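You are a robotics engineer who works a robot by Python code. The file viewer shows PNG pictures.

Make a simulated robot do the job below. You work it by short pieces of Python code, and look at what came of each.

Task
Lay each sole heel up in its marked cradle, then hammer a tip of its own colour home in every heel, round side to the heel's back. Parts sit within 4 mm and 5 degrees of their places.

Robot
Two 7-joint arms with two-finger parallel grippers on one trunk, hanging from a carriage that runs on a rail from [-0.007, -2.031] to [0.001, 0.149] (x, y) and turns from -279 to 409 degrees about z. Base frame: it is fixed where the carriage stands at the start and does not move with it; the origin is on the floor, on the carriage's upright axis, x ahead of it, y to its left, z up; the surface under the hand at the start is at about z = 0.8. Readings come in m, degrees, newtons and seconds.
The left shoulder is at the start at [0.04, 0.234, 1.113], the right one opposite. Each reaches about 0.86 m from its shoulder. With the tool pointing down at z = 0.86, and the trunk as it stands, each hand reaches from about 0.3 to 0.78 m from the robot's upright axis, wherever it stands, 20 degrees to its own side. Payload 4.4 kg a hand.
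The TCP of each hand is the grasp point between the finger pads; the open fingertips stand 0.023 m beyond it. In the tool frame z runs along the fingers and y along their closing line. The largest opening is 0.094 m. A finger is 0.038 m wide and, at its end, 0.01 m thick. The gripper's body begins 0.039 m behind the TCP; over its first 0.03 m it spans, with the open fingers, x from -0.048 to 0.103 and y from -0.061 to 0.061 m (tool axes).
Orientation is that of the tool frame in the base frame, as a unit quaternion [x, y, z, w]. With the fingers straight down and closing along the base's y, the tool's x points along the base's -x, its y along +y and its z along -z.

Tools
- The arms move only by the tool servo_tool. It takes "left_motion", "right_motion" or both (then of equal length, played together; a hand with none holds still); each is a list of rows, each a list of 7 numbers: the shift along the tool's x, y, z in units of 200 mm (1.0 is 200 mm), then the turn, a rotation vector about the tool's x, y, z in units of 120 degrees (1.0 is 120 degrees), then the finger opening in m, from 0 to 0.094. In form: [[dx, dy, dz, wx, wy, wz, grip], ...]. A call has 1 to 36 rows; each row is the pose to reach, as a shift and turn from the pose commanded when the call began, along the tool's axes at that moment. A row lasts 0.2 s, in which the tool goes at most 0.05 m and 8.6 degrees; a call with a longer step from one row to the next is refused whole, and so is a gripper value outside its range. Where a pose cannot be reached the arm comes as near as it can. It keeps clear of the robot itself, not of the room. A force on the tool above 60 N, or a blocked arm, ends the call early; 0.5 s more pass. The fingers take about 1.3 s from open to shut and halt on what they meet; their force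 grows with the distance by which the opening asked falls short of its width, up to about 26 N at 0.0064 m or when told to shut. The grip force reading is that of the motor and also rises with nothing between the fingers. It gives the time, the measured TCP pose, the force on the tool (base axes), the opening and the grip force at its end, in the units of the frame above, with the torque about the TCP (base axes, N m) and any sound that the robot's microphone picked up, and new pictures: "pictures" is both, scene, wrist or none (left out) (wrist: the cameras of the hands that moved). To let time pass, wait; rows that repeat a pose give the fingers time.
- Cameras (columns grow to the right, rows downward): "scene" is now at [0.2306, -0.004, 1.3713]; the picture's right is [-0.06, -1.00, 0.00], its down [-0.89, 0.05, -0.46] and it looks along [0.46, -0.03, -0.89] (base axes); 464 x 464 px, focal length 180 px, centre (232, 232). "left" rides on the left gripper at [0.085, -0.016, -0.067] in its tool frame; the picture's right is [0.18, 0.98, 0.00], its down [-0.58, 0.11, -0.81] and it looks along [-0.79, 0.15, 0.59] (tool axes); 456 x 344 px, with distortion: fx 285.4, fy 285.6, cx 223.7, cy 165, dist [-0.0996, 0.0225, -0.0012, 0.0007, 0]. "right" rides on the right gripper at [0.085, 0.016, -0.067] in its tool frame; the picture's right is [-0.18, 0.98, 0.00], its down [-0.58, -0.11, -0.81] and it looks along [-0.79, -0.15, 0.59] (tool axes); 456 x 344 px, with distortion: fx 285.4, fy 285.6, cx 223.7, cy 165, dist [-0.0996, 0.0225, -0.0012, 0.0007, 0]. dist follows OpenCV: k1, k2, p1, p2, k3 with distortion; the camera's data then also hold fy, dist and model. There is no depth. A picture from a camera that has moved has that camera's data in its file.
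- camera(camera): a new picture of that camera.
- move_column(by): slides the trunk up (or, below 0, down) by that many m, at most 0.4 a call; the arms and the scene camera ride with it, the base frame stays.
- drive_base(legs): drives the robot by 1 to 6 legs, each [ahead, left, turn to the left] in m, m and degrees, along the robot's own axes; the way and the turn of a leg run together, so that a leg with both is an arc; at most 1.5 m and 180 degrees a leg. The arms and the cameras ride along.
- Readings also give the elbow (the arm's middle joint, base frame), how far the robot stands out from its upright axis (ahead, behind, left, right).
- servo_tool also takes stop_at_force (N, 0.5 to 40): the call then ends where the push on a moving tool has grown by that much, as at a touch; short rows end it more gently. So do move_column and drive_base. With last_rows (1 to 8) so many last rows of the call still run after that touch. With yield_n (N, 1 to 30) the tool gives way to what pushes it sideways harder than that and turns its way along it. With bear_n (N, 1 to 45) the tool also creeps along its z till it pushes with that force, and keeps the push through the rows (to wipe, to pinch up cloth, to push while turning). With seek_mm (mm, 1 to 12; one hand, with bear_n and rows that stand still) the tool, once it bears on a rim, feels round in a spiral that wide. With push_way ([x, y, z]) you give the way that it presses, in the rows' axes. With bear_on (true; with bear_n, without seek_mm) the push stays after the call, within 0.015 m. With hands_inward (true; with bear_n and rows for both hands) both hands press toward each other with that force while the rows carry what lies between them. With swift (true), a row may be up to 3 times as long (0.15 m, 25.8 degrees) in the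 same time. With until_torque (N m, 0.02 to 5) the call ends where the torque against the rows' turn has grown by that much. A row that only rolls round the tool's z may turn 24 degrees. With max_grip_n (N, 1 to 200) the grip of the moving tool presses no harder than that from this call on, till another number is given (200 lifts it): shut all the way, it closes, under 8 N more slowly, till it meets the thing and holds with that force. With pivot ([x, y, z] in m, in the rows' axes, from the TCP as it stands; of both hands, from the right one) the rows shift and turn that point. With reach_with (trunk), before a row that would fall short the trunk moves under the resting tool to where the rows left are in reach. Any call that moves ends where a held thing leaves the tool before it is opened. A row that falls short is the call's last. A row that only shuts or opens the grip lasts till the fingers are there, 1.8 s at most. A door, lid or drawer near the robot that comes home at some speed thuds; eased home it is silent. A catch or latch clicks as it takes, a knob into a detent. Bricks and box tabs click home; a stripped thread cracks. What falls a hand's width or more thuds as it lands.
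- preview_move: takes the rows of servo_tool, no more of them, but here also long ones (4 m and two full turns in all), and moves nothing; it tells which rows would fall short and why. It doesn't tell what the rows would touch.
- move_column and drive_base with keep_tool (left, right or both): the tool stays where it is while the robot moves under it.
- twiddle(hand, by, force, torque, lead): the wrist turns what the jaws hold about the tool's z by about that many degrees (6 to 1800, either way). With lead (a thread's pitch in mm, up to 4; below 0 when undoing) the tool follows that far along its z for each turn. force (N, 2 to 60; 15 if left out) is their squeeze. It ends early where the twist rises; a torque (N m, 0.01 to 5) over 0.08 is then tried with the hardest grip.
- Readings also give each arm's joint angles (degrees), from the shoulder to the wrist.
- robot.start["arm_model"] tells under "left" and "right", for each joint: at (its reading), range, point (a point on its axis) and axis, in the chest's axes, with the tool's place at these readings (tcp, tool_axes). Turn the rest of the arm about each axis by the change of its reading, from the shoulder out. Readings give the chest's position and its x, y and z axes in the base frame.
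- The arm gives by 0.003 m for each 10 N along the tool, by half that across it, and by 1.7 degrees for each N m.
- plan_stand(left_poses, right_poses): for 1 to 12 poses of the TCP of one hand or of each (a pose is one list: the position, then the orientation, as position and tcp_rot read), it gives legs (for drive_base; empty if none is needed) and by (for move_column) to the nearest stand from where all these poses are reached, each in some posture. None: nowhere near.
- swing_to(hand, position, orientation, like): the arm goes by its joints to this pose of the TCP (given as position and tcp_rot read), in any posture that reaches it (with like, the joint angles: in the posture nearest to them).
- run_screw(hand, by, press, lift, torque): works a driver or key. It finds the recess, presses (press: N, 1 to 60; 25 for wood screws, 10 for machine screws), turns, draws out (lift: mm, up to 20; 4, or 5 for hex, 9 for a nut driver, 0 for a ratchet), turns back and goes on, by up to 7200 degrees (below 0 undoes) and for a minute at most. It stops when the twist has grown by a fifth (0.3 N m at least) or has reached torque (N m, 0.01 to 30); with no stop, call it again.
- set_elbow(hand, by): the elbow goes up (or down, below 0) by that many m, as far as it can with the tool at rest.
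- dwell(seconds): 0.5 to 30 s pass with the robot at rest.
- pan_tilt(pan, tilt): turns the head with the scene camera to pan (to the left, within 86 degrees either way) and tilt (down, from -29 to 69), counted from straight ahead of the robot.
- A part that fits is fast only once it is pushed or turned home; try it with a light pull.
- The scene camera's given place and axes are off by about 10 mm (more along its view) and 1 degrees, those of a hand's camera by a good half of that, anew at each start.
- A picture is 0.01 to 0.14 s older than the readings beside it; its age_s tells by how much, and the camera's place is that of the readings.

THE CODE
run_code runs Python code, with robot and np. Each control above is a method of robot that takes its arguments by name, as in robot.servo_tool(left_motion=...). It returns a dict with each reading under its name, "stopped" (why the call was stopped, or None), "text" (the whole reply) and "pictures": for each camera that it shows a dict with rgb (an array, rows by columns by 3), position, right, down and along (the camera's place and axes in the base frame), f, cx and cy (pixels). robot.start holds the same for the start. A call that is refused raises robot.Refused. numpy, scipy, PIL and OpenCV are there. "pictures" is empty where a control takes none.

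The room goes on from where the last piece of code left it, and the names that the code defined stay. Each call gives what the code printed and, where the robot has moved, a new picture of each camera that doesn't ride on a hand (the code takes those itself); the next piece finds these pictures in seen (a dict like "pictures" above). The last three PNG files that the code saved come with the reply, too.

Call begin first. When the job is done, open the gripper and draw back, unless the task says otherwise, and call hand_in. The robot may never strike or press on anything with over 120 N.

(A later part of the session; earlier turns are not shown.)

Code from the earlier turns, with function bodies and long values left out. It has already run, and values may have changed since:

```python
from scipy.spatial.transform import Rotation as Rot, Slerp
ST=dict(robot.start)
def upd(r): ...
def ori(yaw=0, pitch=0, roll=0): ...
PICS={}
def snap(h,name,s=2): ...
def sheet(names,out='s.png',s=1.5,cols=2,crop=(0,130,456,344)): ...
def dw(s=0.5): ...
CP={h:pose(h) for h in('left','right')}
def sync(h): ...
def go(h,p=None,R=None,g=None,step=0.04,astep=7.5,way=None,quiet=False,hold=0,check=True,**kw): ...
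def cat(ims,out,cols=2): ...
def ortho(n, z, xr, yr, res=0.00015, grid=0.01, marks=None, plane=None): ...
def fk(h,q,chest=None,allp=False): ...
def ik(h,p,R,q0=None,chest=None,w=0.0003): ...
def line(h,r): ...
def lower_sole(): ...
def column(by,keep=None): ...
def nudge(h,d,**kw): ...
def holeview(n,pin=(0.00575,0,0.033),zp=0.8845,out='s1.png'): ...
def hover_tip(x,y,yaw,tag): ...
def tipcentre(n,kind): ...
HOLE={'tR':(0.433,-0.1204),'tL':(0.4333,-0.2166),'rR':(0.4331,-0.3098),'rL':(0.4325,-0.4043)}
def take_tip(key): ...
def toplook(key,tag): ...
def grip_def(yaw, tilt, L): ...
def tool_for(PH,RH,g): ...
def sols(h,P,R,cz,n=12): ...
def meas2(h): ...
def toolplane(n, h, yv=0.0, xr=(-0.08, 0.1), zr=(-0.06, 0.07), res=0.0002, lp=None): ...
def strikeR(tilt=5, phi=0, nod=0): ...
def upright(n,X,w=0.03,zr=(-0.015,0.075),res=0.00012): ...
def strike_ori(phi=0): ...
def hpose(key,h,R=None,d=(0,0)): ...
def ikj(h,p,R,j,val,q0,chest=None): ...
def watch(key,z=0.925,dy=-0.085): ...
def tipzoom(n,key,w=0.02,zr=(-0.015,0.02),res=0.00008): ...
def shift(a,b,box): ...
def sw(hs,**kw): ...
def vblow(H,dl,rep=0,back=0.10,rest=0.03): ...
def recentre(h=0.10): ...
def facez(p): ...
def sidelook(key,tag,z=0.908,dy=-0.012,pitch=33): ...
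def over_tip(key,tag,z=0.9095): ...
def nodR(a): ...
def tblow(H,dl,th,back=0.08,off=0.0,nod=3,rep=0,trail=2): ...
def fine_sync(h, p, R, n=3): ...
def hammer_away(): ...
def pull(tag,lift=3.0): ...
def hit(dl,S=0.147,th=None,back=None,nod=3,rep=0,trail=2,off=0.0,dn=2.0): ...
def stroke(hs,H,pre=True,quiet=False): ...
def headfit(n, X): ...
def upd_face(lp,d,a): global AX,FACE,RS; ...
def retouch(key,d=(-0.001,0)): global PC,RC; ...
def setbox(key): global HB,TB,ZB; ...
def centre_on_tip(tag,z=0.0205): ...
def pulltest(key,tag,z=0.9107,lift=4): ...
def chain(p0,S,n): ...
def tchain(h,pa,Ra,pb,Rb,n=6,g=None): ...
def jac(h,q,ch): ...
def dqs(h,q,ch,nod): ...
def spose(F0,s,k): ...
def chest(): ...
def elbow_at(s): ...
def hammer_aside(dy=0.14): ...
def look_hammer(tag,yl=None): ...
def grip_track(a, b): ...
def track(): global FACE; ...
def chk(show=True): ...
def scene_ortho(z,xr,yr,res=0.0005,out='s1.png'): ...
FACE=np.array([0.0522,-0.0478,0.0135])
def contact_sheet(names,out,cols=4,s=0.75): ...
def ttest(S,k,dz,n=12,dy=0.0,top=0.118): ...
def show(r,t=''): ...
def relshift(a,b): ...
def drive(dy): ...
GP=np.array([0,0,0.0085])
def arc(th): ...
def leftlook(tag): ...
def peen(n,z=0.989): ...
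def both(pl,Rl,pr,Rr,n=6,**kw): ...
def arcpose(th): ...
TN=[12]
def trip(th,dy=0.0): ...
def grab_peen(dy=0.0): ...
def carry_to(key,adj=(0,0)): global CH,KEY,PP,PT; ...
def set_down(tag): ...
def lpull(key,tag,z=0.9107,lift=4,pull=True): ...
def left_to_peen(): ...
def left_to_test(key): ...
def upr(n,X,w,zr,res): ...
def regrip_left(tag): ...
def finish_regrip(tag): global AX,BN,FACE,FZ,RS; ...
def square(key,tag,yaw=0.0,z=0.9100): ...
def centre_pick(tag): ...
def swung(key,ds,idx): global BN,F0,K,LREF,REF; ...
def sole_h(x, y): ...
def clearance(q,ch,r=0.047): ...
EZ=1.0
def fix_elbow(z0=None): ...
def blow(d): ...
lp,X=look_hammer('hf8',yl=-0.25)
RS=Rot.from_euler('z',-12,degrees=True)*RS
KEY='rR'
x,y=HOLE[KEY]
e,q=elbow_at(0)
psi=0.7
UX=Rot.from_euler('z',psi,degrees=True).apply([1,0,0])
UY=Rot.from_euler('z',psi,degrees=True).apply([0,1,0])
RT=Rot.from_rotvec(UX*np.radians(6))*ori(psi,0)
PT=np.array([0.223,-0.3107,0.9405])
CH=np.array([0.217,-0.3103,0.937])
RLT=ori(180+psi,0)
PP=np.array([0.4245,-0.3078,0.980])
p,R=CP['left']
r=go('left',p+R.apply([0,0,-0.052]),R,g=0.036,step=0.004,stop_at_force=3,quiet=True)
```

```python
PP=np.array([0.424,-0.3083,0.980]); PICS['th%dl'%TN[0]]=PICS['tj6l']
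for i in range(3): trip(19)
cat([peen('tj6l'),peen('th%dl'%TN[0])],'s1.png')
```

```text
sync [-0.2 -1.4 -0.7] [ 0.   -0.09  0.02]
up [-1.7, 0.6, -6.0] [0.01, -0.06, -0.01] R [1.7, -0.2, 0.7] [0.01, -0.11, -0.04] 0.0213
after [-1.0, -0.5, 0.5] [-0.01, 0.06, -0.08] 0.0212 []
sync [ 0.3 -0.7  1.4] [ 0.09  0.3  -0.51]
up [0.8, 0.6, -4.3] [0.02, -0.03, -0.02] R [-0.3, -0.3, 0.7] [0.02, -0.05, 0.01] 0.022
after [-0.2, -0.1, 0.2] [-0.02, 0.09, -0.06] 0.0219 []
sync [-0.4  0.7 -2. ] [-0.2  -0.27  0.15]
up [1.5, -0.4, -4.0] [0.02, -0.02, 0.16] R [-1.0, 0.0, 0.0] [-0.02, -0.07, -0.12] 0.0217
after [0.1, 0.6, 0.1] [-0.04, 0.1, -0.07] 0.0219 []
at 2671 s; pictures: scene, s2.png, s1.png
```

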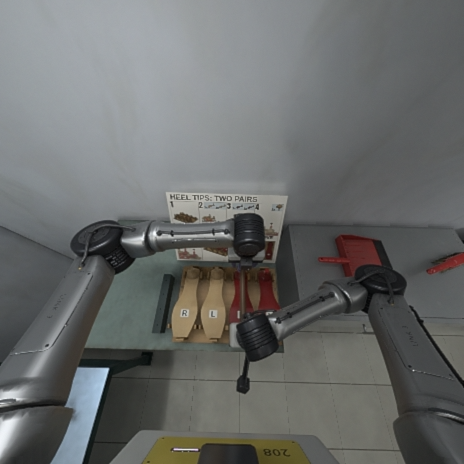

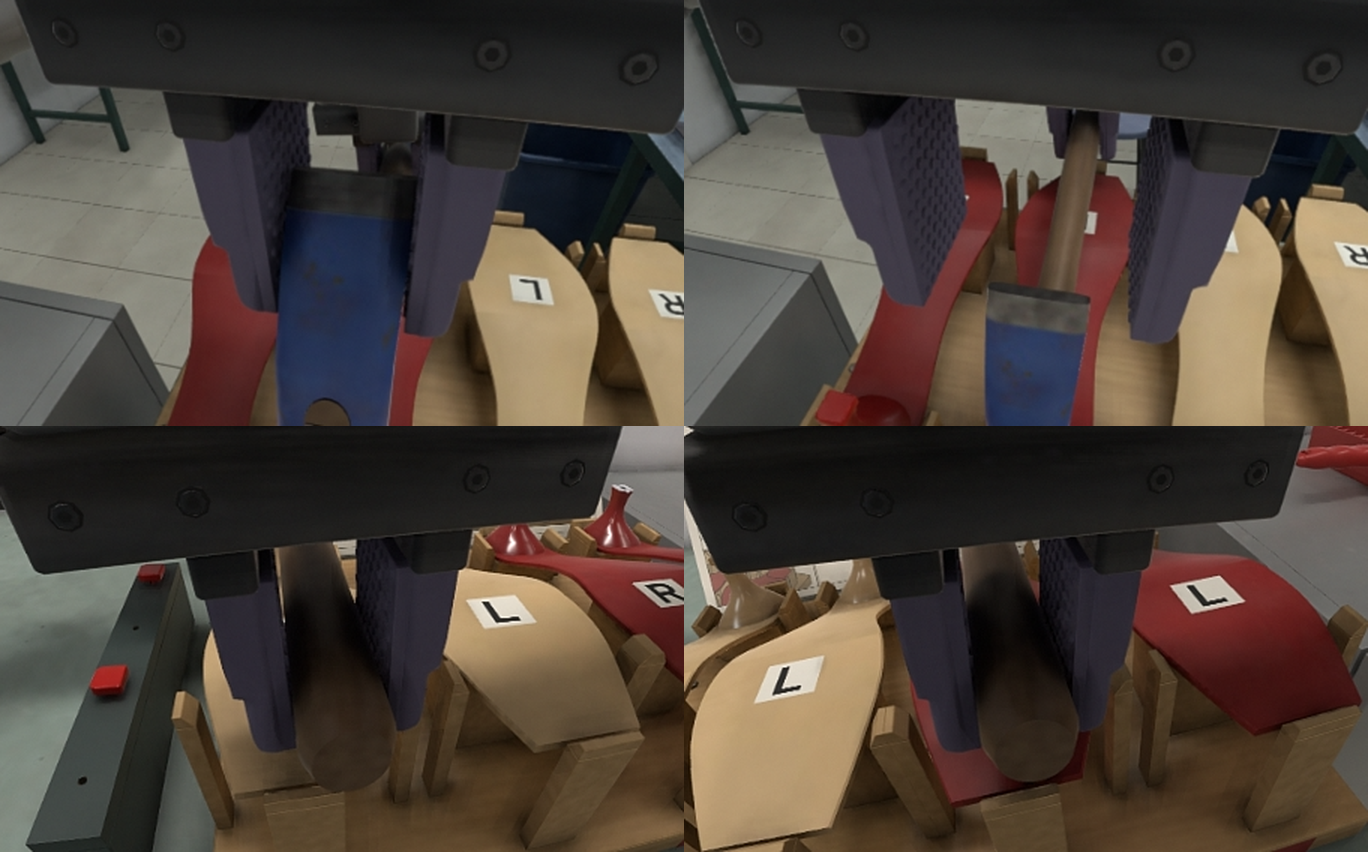

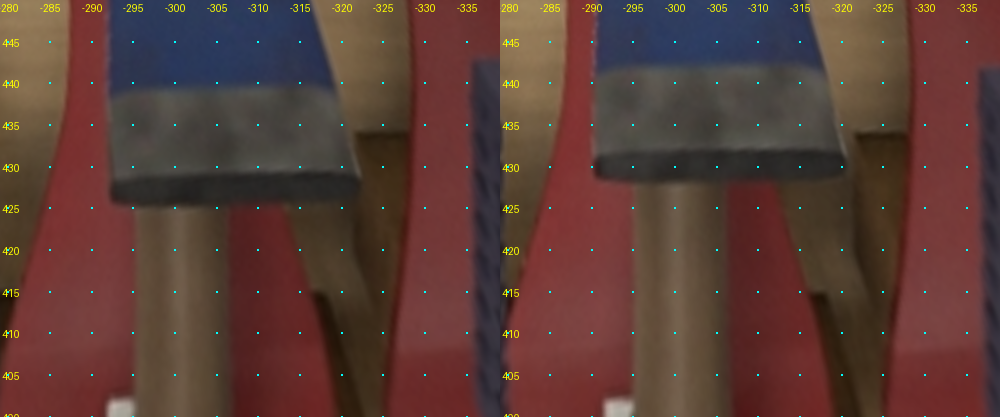

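```python
print(CH,GP,UY)
snap('left','c0l'); snap('right','c0r'); sheet(['c0l','c0r'],'s1.png',crop=(0,0,456,344))
line('left',ST); line('right',ST)
```

```text
[ 0.217  -0.3103  0.937 ] [0.     0.     0.0085] [-0.0122  0.9999  0.    ]
left p [ 0.4252 -0.3089  1.0227] F [0.6, -0.3, -0.6] M [-0.02, -0.01, 0.02] w 0.0498 gf 0.2 j [71, 13, -84, 104, 73, -96, -89] stop  
right p [ 0.2238 -0.3106  0.9412] F [0.6, 1.0, -0.7] M [-0.04, 0.03, -0.08] w 0.0219 gf 25.9 j [57, 25, -100, 138, 50, -92, 112] stop
at 2671 s; pictures: s1.png
```

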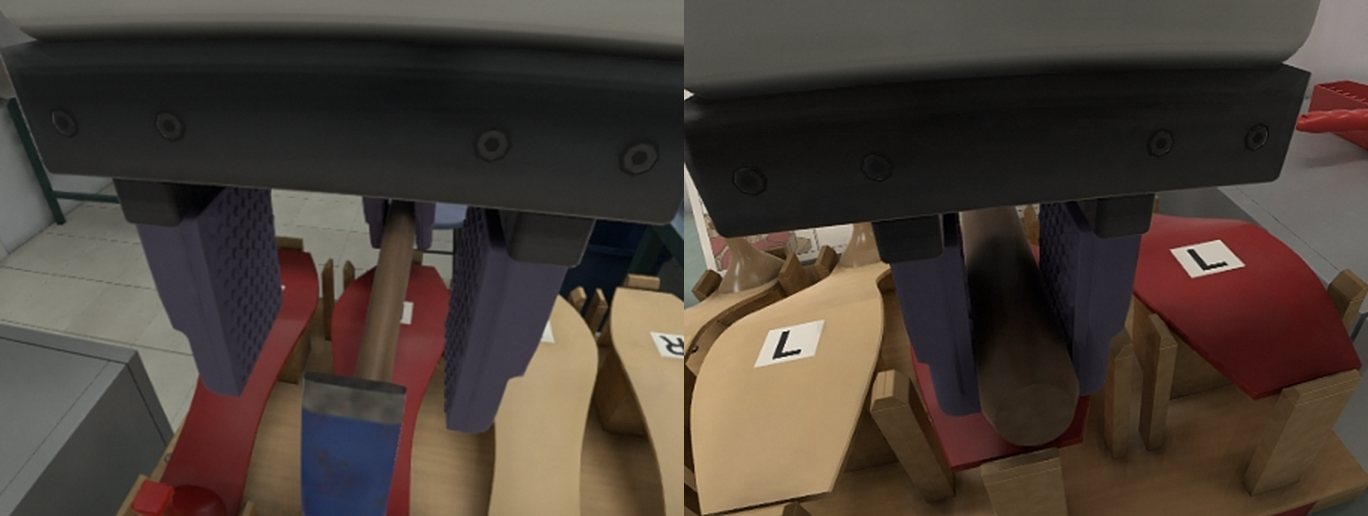

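```python
PP=PP+np.array([0.002,0.0015,0])
grab_peen(); r=dw(0.5); line('left',r); line('right',r)
carry_to('rL')
snap('left','c1l'); snap('right','c1r'); sheet(['c1l','c1r'],'s1.png',crop=(0,0,456,344))
print(PT,PP,CH)
```

```text
sync [ 1.  -1.   0.5] [-0.15  0.2   0.37]
left p [ 0.425  -0.3074  0.9802] F [0.0, 0.6, 0.0] M [0.01, 0.01, -0.09] w 0.03 gf 12.5 j [68, 13, -87, 102, 69, -93, -91] stop  
right p [ 0.2238 -0.3106  0.9412] F [-0.9, 0.0, 0.6] M [-0.03, 0.01, -0.01] w 0.0217 gf 25.5 j [57, 25, -100, 138, 50, -92, 112] stop  
[-0.0013, -0.3664, -0.5] None []
landing off [ 0. -0.  0.] 0.07
left p [ 0.4185 -0.4039  1.0011] F [-2.9, 0.7, -5.2] M [0.05, -0.04, -0.04] w 0.03 gf 12.2 j [70, 13, -86, 104, 71, -95, -90] stop  
right p [ 0.2239 -0.4063  0.9408] F [2.3, -0.2, 0.5] M [0.03, -0.07, -0.1] w 0.0218 gf 25.7 j [57, 25, -100, 138, 50, -92, 112] stop  
[ 0.2225 -0.4057  0.9405] [ 0.4255 -0.4018  0.98  ] [ 0.2165 -0.4053  0.937 ]
at 2686 s; pictures: scene, s1.png
```

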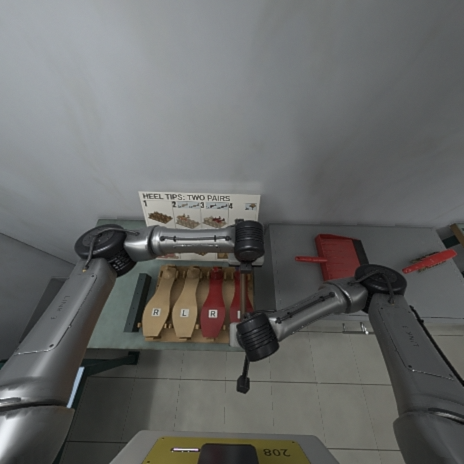

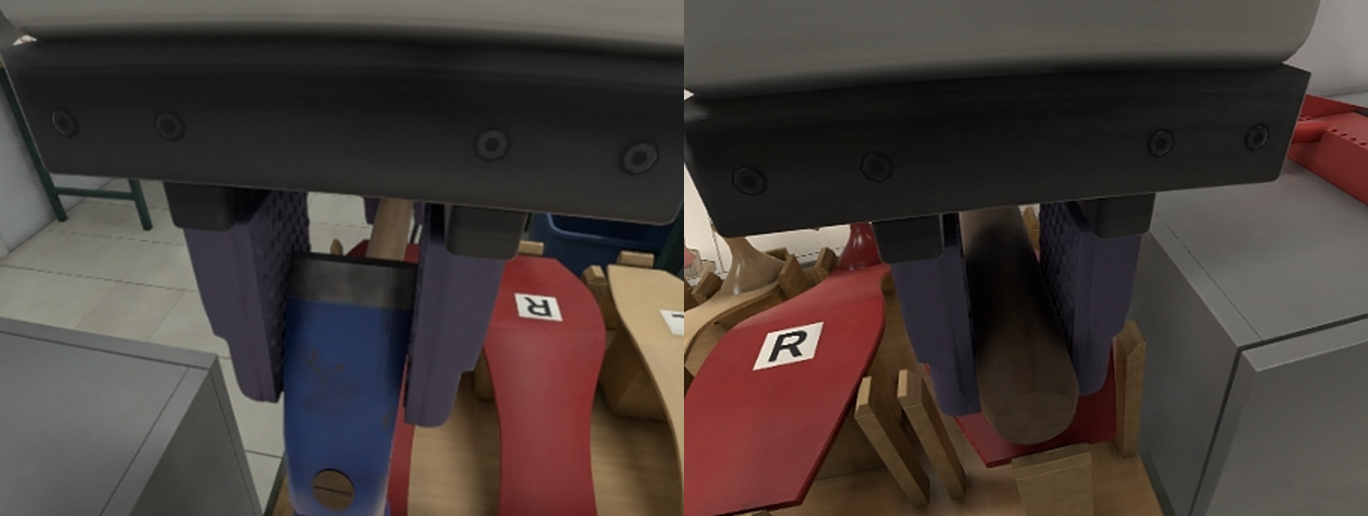

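```python
set_down('c2l'); PICS['th%dl'%TN[0]]=PICS['c2l']
cat([peen('c2l')],'s1.png',1); snap('right','c2r'); sheet(['c2l','c2r'],'s2.png',crop=(0,0,456,344))
```

```text
left p [ 0.4248 -0.4019  0.9806] F [-1.2, 0.3, -1.8] M [0.06, -0.03, -0.01] w 0.03 gf 12.4 j [68, 13, -87, 102, 69, -93, -91] stop  
right p [ 0.2235 -0.4062  0.9404] F [-0.4, -1.0, -0.4] M [-0.04, 0.02, -0.02] w 0.022 gf 25.6 j [57, 25, -100, 138, 50, -92, 112] stop
at 2693 s; pictures: scene, s1.png, s2.png
```

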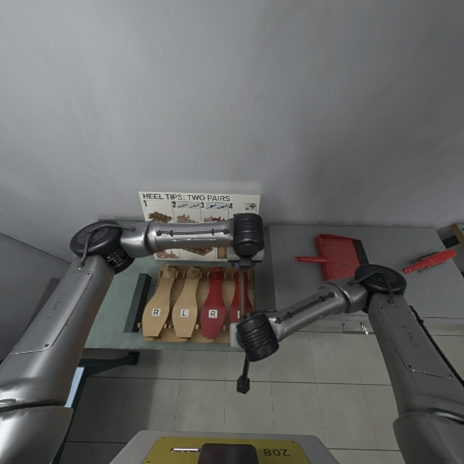

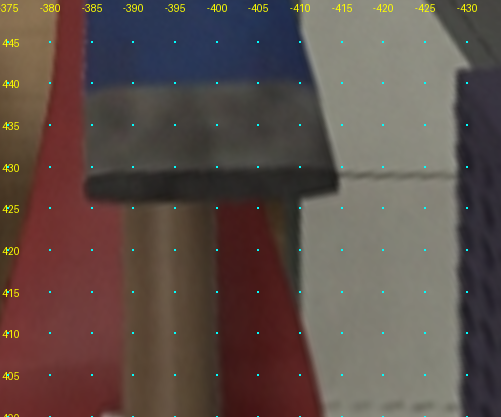

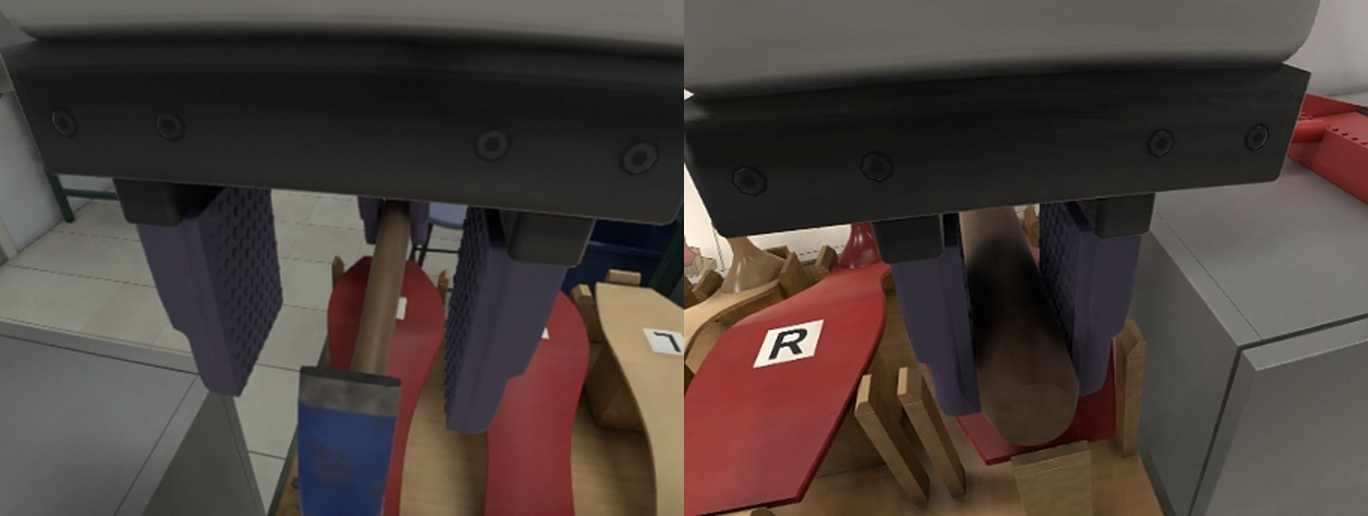

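```python
trip(19,dy=0.001)
```

```text
sync [-1.4  1.6  0.9] [ 0.25  0.04 -0.05]
up [-0.6, -1.0, -5.4] [-0.02, 0.0, 0.05] R [1.2, 0.3, 1.1] [-0.01, -0.05, 0.0] 0.0217
after [-0.2, -0.6, 0.6] [-0.03, 0.11, -0.1] 0.0217 []
at 2707 s; pictures: scene, s1.png, s2.png
```

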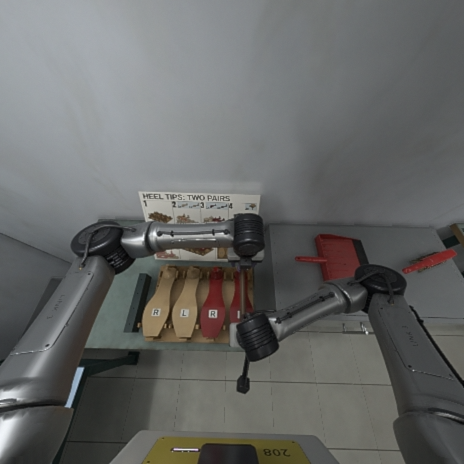

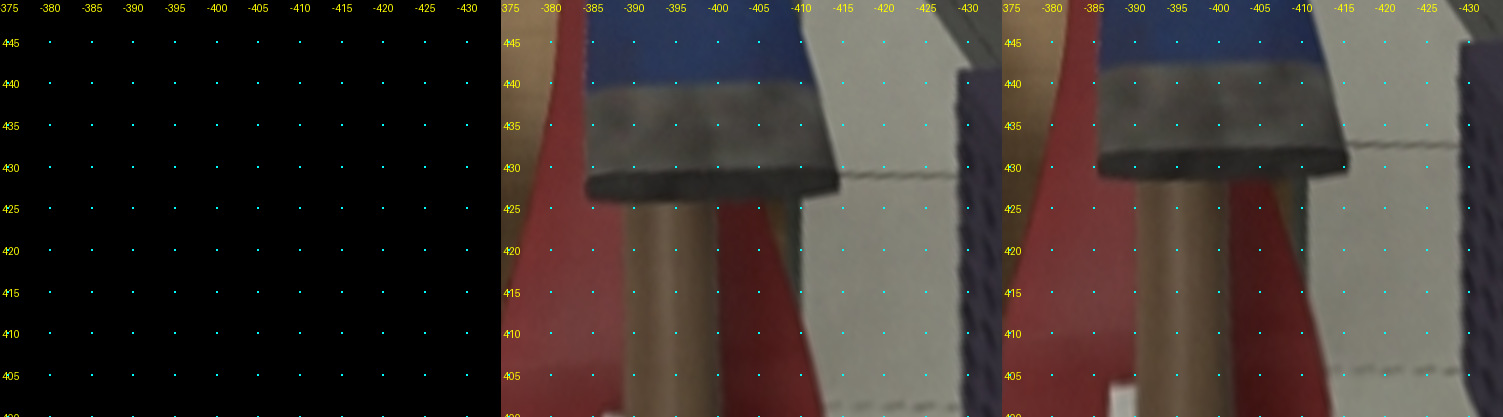

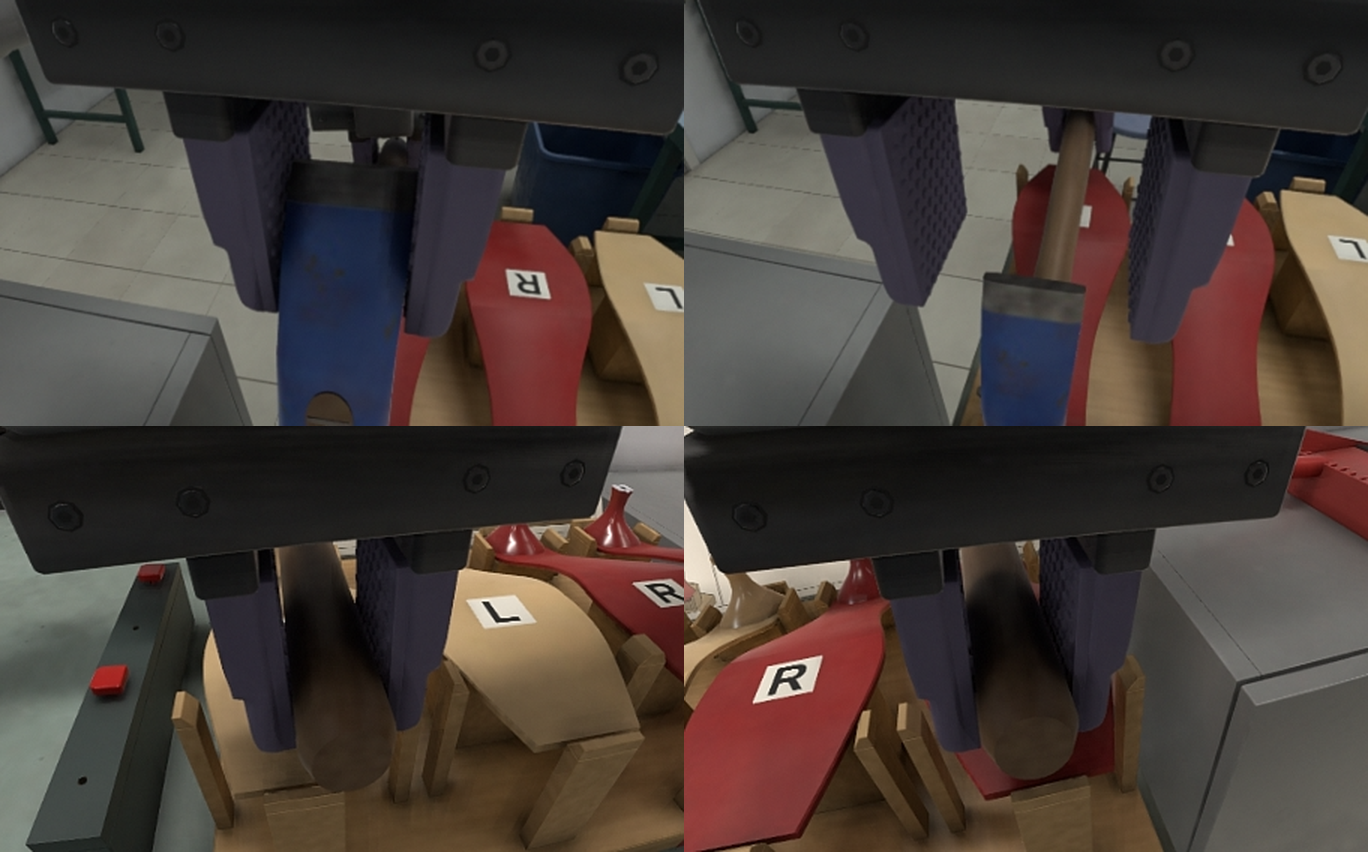

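```python
PP=PP+[0.001,0,0]
trip(19,dy=0.0005); trip(19,dy=0.0005)
```

```text
sync [ 1.1 -0.3 -1.3] [ 0.19 -0.02 -0.17]
up [2.6, -0.5, -3.9] [0.0, 0.03, 0.08] R [-3.3, 0.8, 0.3] [0.03, 0.0, -0.05] 0.0217
after [-0.2, -0.1, 0.5] [-0.05, 0.02, -0.08] 0.0218 []
sync [ 0.9 -0.3  0.9] [-0.22 -0.03  0.09]
up [0.4, 0.0, -5.1] [0.06, 0.01, -0.05] R [-1.7, -1.0, -0.5] [-0.04, -0.1, 0.02] 0.0218
after [0.6, 0.0, -0.9] [-0.01, 0.0, -0.08] 0.0218 []
at 2738 s; pictures: scene, s1.png, s2.png
```

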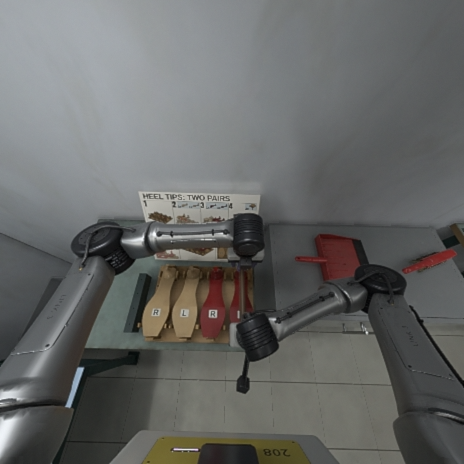

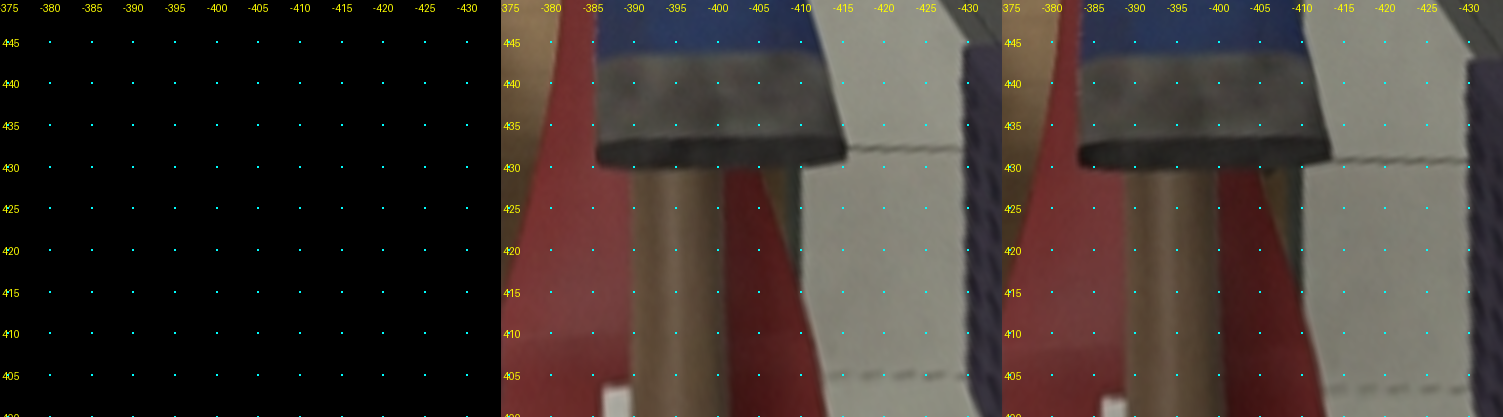

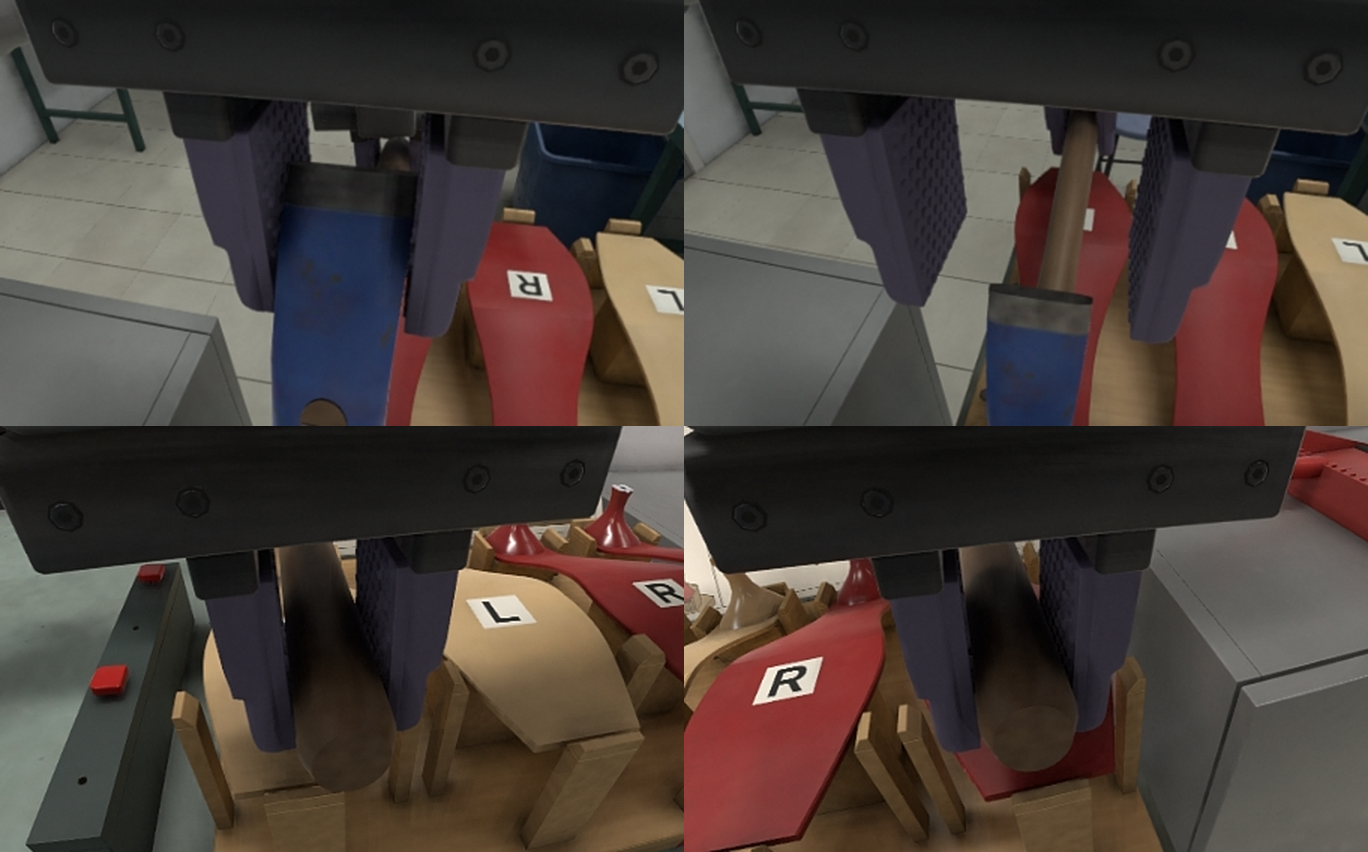

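```python
x,y=HOLE[KEY]; Rg=Rot.from_euler('z',5.5,degrees=True)*strikeR(11.3); Pg=np.array([0.3805,y+0.003,0.9372])
go('left',way=[([0.41,y+0.08,1.05],RLT),([0.385,y+0.085,1.0],Rg)],quiet=True); r=dw(); line('left',r)
print(r['left_elbow'] if 'left_elbow' in r else [k for k in r if 'elbow' in k])
print(clearance(r['left_joint angles'],chest()))
```

```text
left p [ 0.3836 -0.3208  0.9986] F [-0.2, 0.5, -1.1] M [0.0, -0.03, 0.0] w 0.0498 gf 0.0 j [29, 45, -59, 119, 104, -27, -149] stop  
[0.1905, 0.113, 1.0357]
96
at 2741 s; pictures: scene
```

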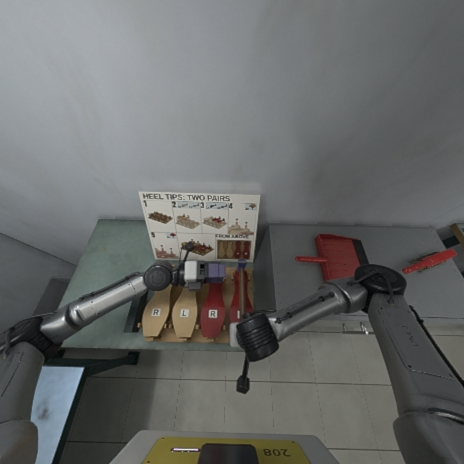

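```python
a=np.array(ST['left_joint angles']); p0=CP['left'][0]; pre=Pg+Rg.apply([0,0,-0.05])
for q in [p0+(pre-p0)*t for t in (0.3,0.6,1)]+[pre+(Pg-pre)*t for t in (0.5,1)]:
    a,e1,e2=ik('left',q,Rg,a,chest()); print(q.round(3),a.round().astype(int).tolist(),fk('left',a,chest(),allp=True)[3].round(3),clearance(a,chest()))
print(pre,EZ)
```

```text
[ 0.382 -0.329  0.984] [28, 43, -60, 118, 103, -26, -150] [0.194 0.106 1.024] 79
[ 0.379 -0.339  0.968] [27, 42, -61, 116, 103, -26, -152] [0.192 0.097 1.015] 64
[ 0.376 -0.352  0.947] [25, 39, -62, 113, 103, -25, -155] [0.189 0.083 1.002] 45
[ 0.378 -0.377  0.942] [27, 36, -64, 111, 99, -24, -151] [0.2   0.065 0.994] 39
[ 0.38  -0.401  0.937] [28, 32, -66, 109, 95, -23, -149] [0.211 0.045 0.987] 35
[ 0.3758 -0.3522  0.947 ] 1.0
at 2741 s; pictures: none, as the robot has not moved
```

```python
go('left',pre,Rg,g=0.04,quiet=True,step=0.012,stop_at_force=4); fine_sync('left',pre,Rg,n=2); snap('left','rg9a')
r=go('left',Pg,Rg,step=0.004,stop_at_force=3); dw(); snap('left','rg9b'); line('left',ST)
sheet(['rg9a','rg9b','ho5l','th3l'],'s2.png',crop=(0,60,456,344))
print([k for k in PICS if k.startswith('rg') or k.startswith('ho')])
```

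```text
sync [-0.8 -1.4 -1.4] [0.13 0.02 0.19]
left p [ 0.3789 -0.4007  0.9387] F [-0.2, -0.5, 1.2] M [0.01, -0.01, -0.04] w 0.0396 gf 0.1 j [28, 32, -66, 109, 96, -23, -150] stop  
left p [ 0.3788 -0.4008  0.9386] F [-0.1, -0.6, 0.5] M [-0.04, 0.0, 0.01] w 0.0396 gf 0.1 j [28, 32, -66, 109, 96, -23, -150] stop  
['ho1', 'ho1l', 'ho2', 'ho2l', 'ho3l', 'ho4l', 'ho4', 'ho5l', 'ho5', 'rg1a', 'rg1b', 'rg9a', 'rg9b']
at 2750 s; pictures: scene, s2.png
```

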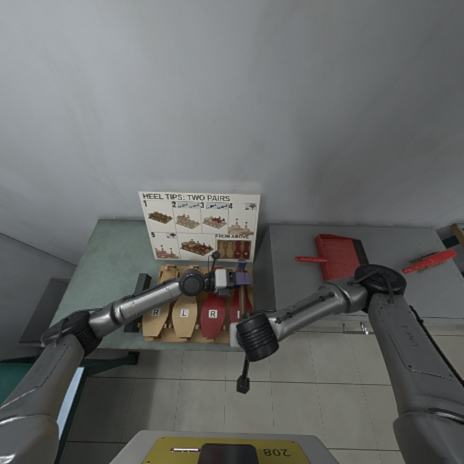

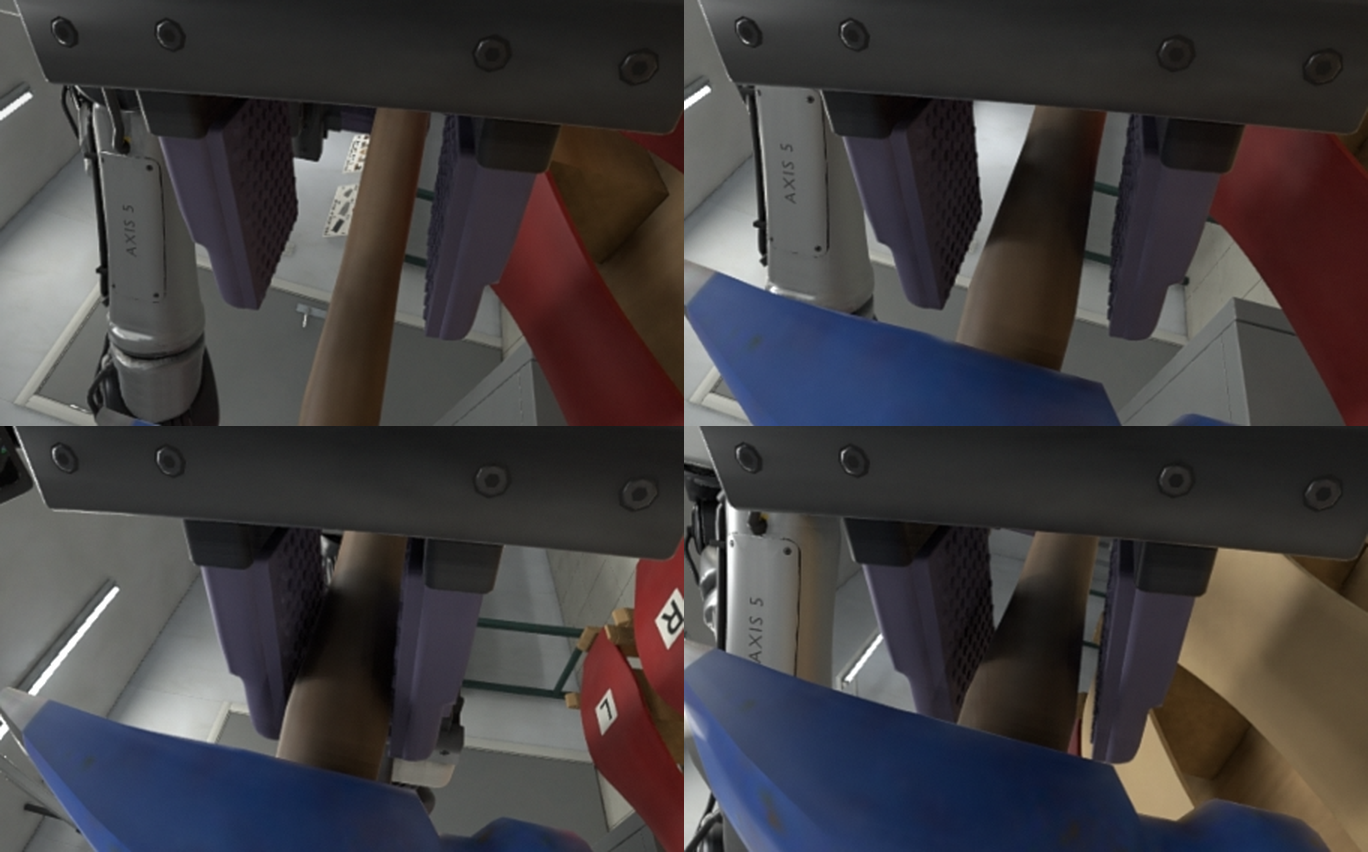

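```python
r=go('left',Pg+[0.012,0.001,0.0005],Rot.from_euler('z',2.0,degrees=True)*strikeR(11.3),step=0.003,stop_at_force=3); dw(); snap('left','rg9c'); line('left',ST)
sheet(['rg9b','rg9c'],'s2.png',crop=(0,60,456,344))
```

```text
left p [ 0.3929 -0.3983  0.9392] F [-0.2, 0.1, -0.3] M [0.03, -0.03, -0.02] w 0.0396 gf 0.1 j [28, 31, -63, 105, 104, -30, -157] stop  
left p [ 0.3928 -0.3983  0.9391] F [0.7, -0.2, -0.3] M [0.0, 0.01, 0.02] w 0.0396 gf 0.0 j [28, 31, -63, 105, 104, -30, -157] stop
at 2752 s; pictures: scene, s2.png
```

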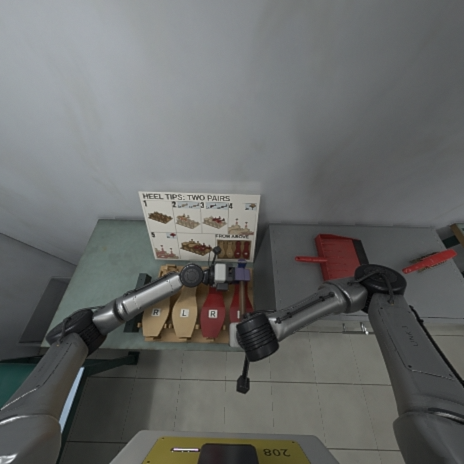

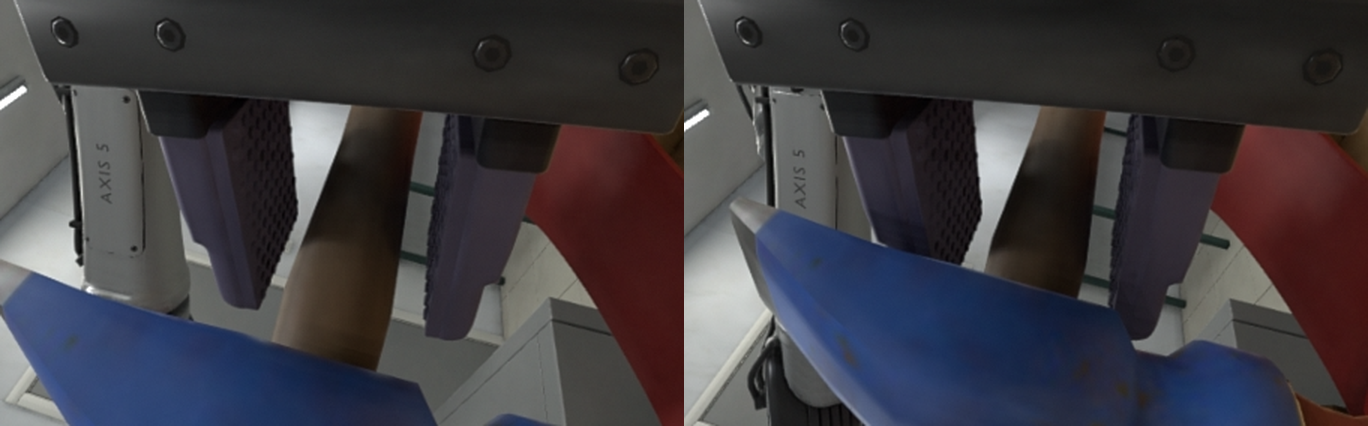

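```python
go('left',None,None,g=0.0,max_grip_n=200,quiet=True); r=dw(1.0); line('left',r); line('right',r); snap('left','rg9d')
sheet(['rg9c','rg9d'],'s2.png',crop=(0,60,456,344))
```

```text
left p [ 0.3928 -0.3989  0.9396] F [-0.1, -0.6, -6.1] M [0.07, -0.28, -0.06] w 0.022 gf 26.1 j [28, 31, -63, 106, 104, -30, -158] stop  
right p [ 0.2231 -0.405   0.9425] F [-1.0, 0.4, 2.8] M [-0.09, 0.05, -0.01] w 0.0218 gf 25.9 j [57, 25, -99, 139, 51, -92, 112] stop
at 2755 s; pictures: scene, s2.png
```

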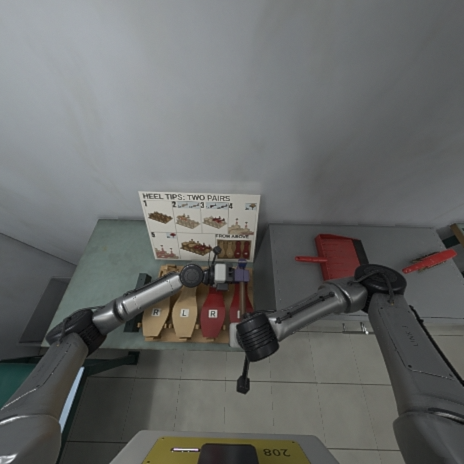

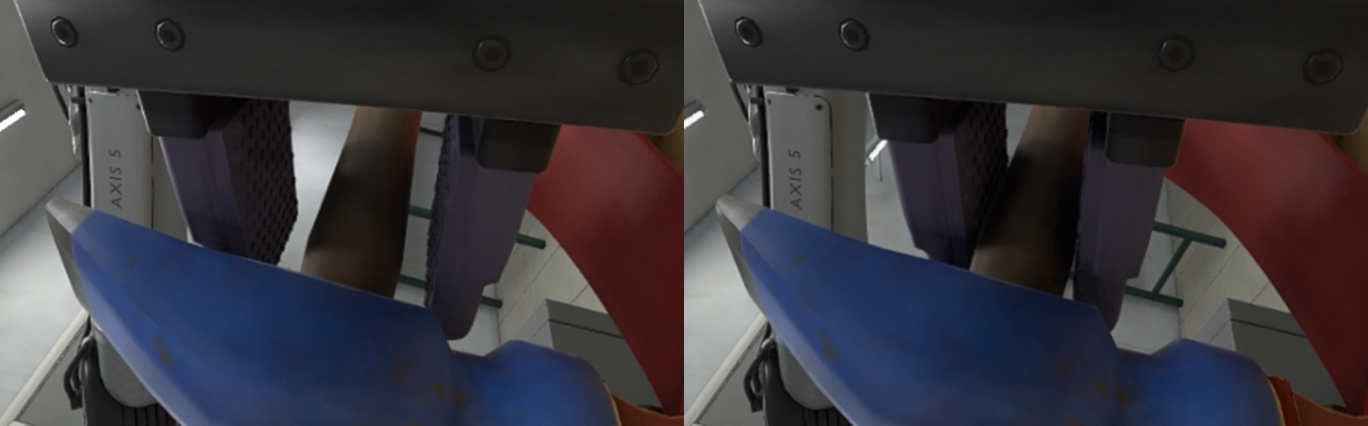

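```python
finish_regrip('rg9'); r=dw(0.6); line('left',r); line('right',r); snap('left','rg9e')
sheet(['rg9d','rg9e'],'s2.png',crop=(0,60,456,344))
```

```text
left p [ 0.3928 -0.399   0.9396] F [1.3, 0.3, -7.5] M [0.1, -0.31, -0.05] w 0.022 gf 26.7 j [28, 31, -63, 106, 104, -30, -158] stop  
right p [ 0.2231 -0.4051  0.9424] F [-1.5, -0.2, 3.0] M [-0.08, -0.01, 0.01] w 0.0218 gf 26.1 j [57, 25, -99, 139, 51, -92, 112] stop  
left p [ 0.3927 -0.3989  0.9398] F [-0.2, 0.0, -6.0] M [-0.01, 0.13, 0.02] w 0.022 gf 26.1 j [28, 31, -63, 106, 104, -30, -157] stop  
[ 0.0394 -0.0474  0.0157] [-0.0019  0.9814 -0.192 ]
left p [ 0.3912 -0.3996  0.9996] F [-0.1, 0.1, -3.5] M [0.01, 0.15, 0.0] w 0.022 gf 26.1 j [35, 34, -65, 113, 96, -27, -142] stop  
right p [ 0.2989 -0.5352  0.9987] F [-0.6, 0.0, -0.2] M [0.01, -0.01, 0.01] w 0.05 gf 0.1 j [72, 48, -97, 142, 67, -87, 64] stop
at 2766 s; pictures: scene, s2.png
```

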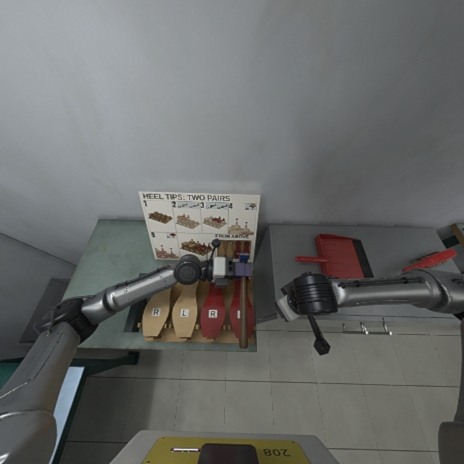

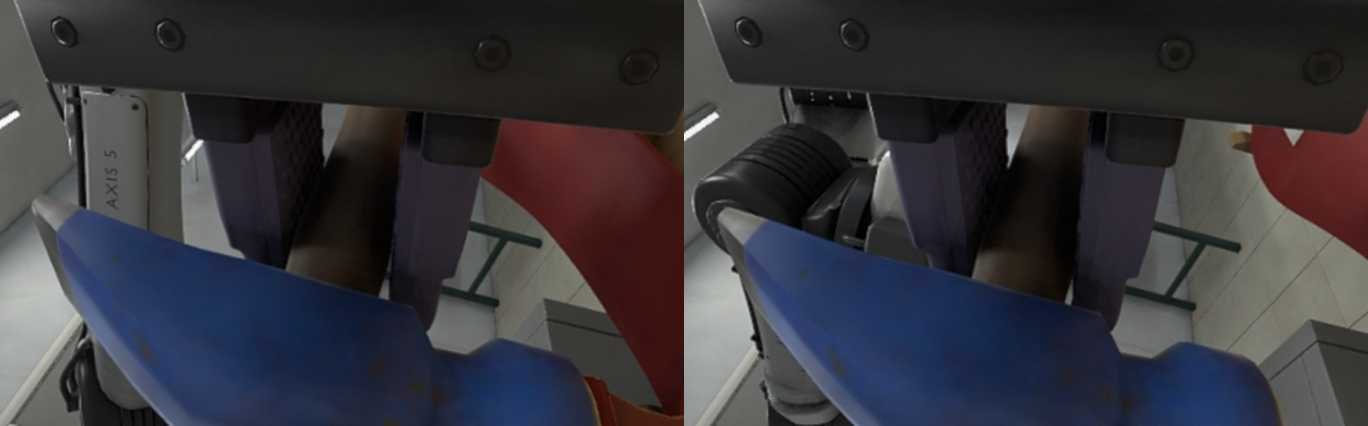

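```python
p,R=CP['left']; go('left',[0.37,-0.13,1.03],R,quiet=True,step=0.025); line('left',ST)
go('right',[0.44,-0.42,0.99],ori(0,-15),g=0.06,quiet=True)
a=toplook('rL','f_rL'); b=toplook('rR','f_rR')
cat([b,a],'s1.png',2); sheet(['f_rR','f_rL'],'s2.png',crop=(0,0,456,344))
```

```text
left p [ 0.3704 -0.1276  1.0316] F [-0.3, 0.2, -3.8] M [-0.01, 0.16, -0.01] w 0.022 gf 25.8 j [1, 57, -16, 117, 130, -58, -170] stop
at 2777 s; pictures: scene, s1.png, s2.png
```

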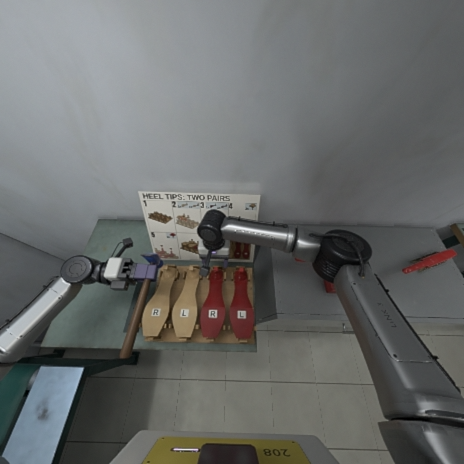

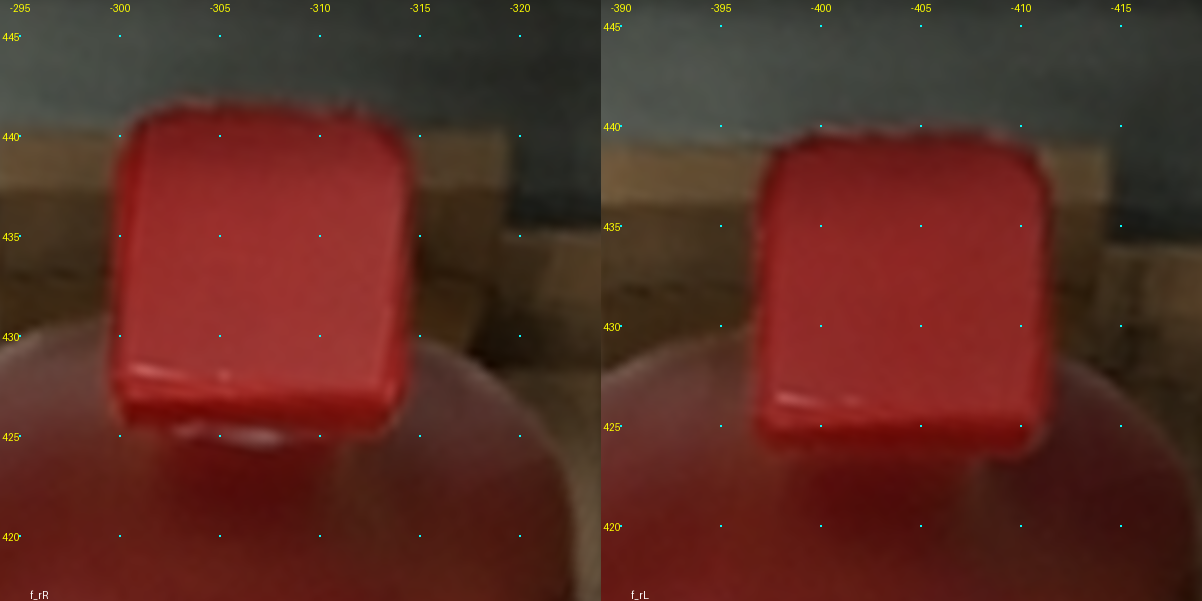

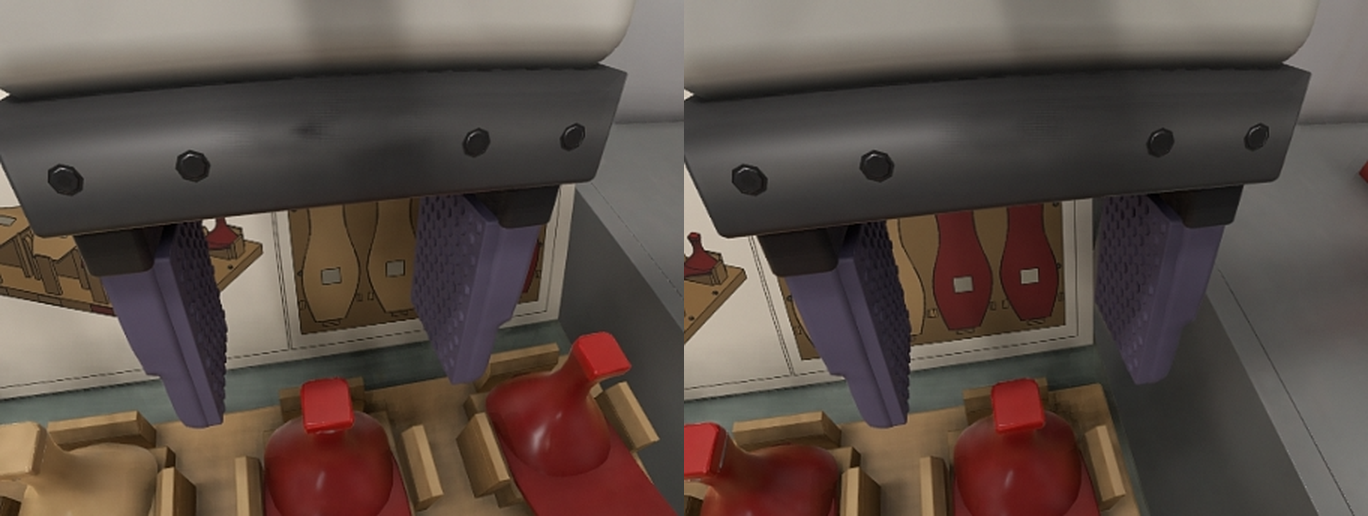

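```python
go('right',[0.44,-0.40,0.99],ori(0,-15),quiet=True)
drive(0.19); line('left',ST); line('right',ST)
a=toplook('tL','f_tL'); b=toplook('tR','f_tR')
cat([b,a],'s1.png',2); sheet(['f_tR','f_tL'],'s2.png',crop=(0,0,456,344))
```

```text
[0.0003, -0.1789, -0.4] [-0.0005, -0.1766, 1.2744] None []
left p [0.3727 0.0617 1.0316] F [1.2, 0.0, -5.2] M [-0.01, 0.11, -0.03] w 0.022 gf 26.4 j [1, 57, -16, 117, 130, -58, -170] stop  
right p [ 0.443  -0.2115  0.9928] F [0.1, 0.3, 0.1] M [0.0, 0.03, 0.0] w 0.06 gf 0.1 j [74, 21, -89, 99, 89, -91, 77] stop
at 2787 s; pictures: scene, s1.png, s2.png
```

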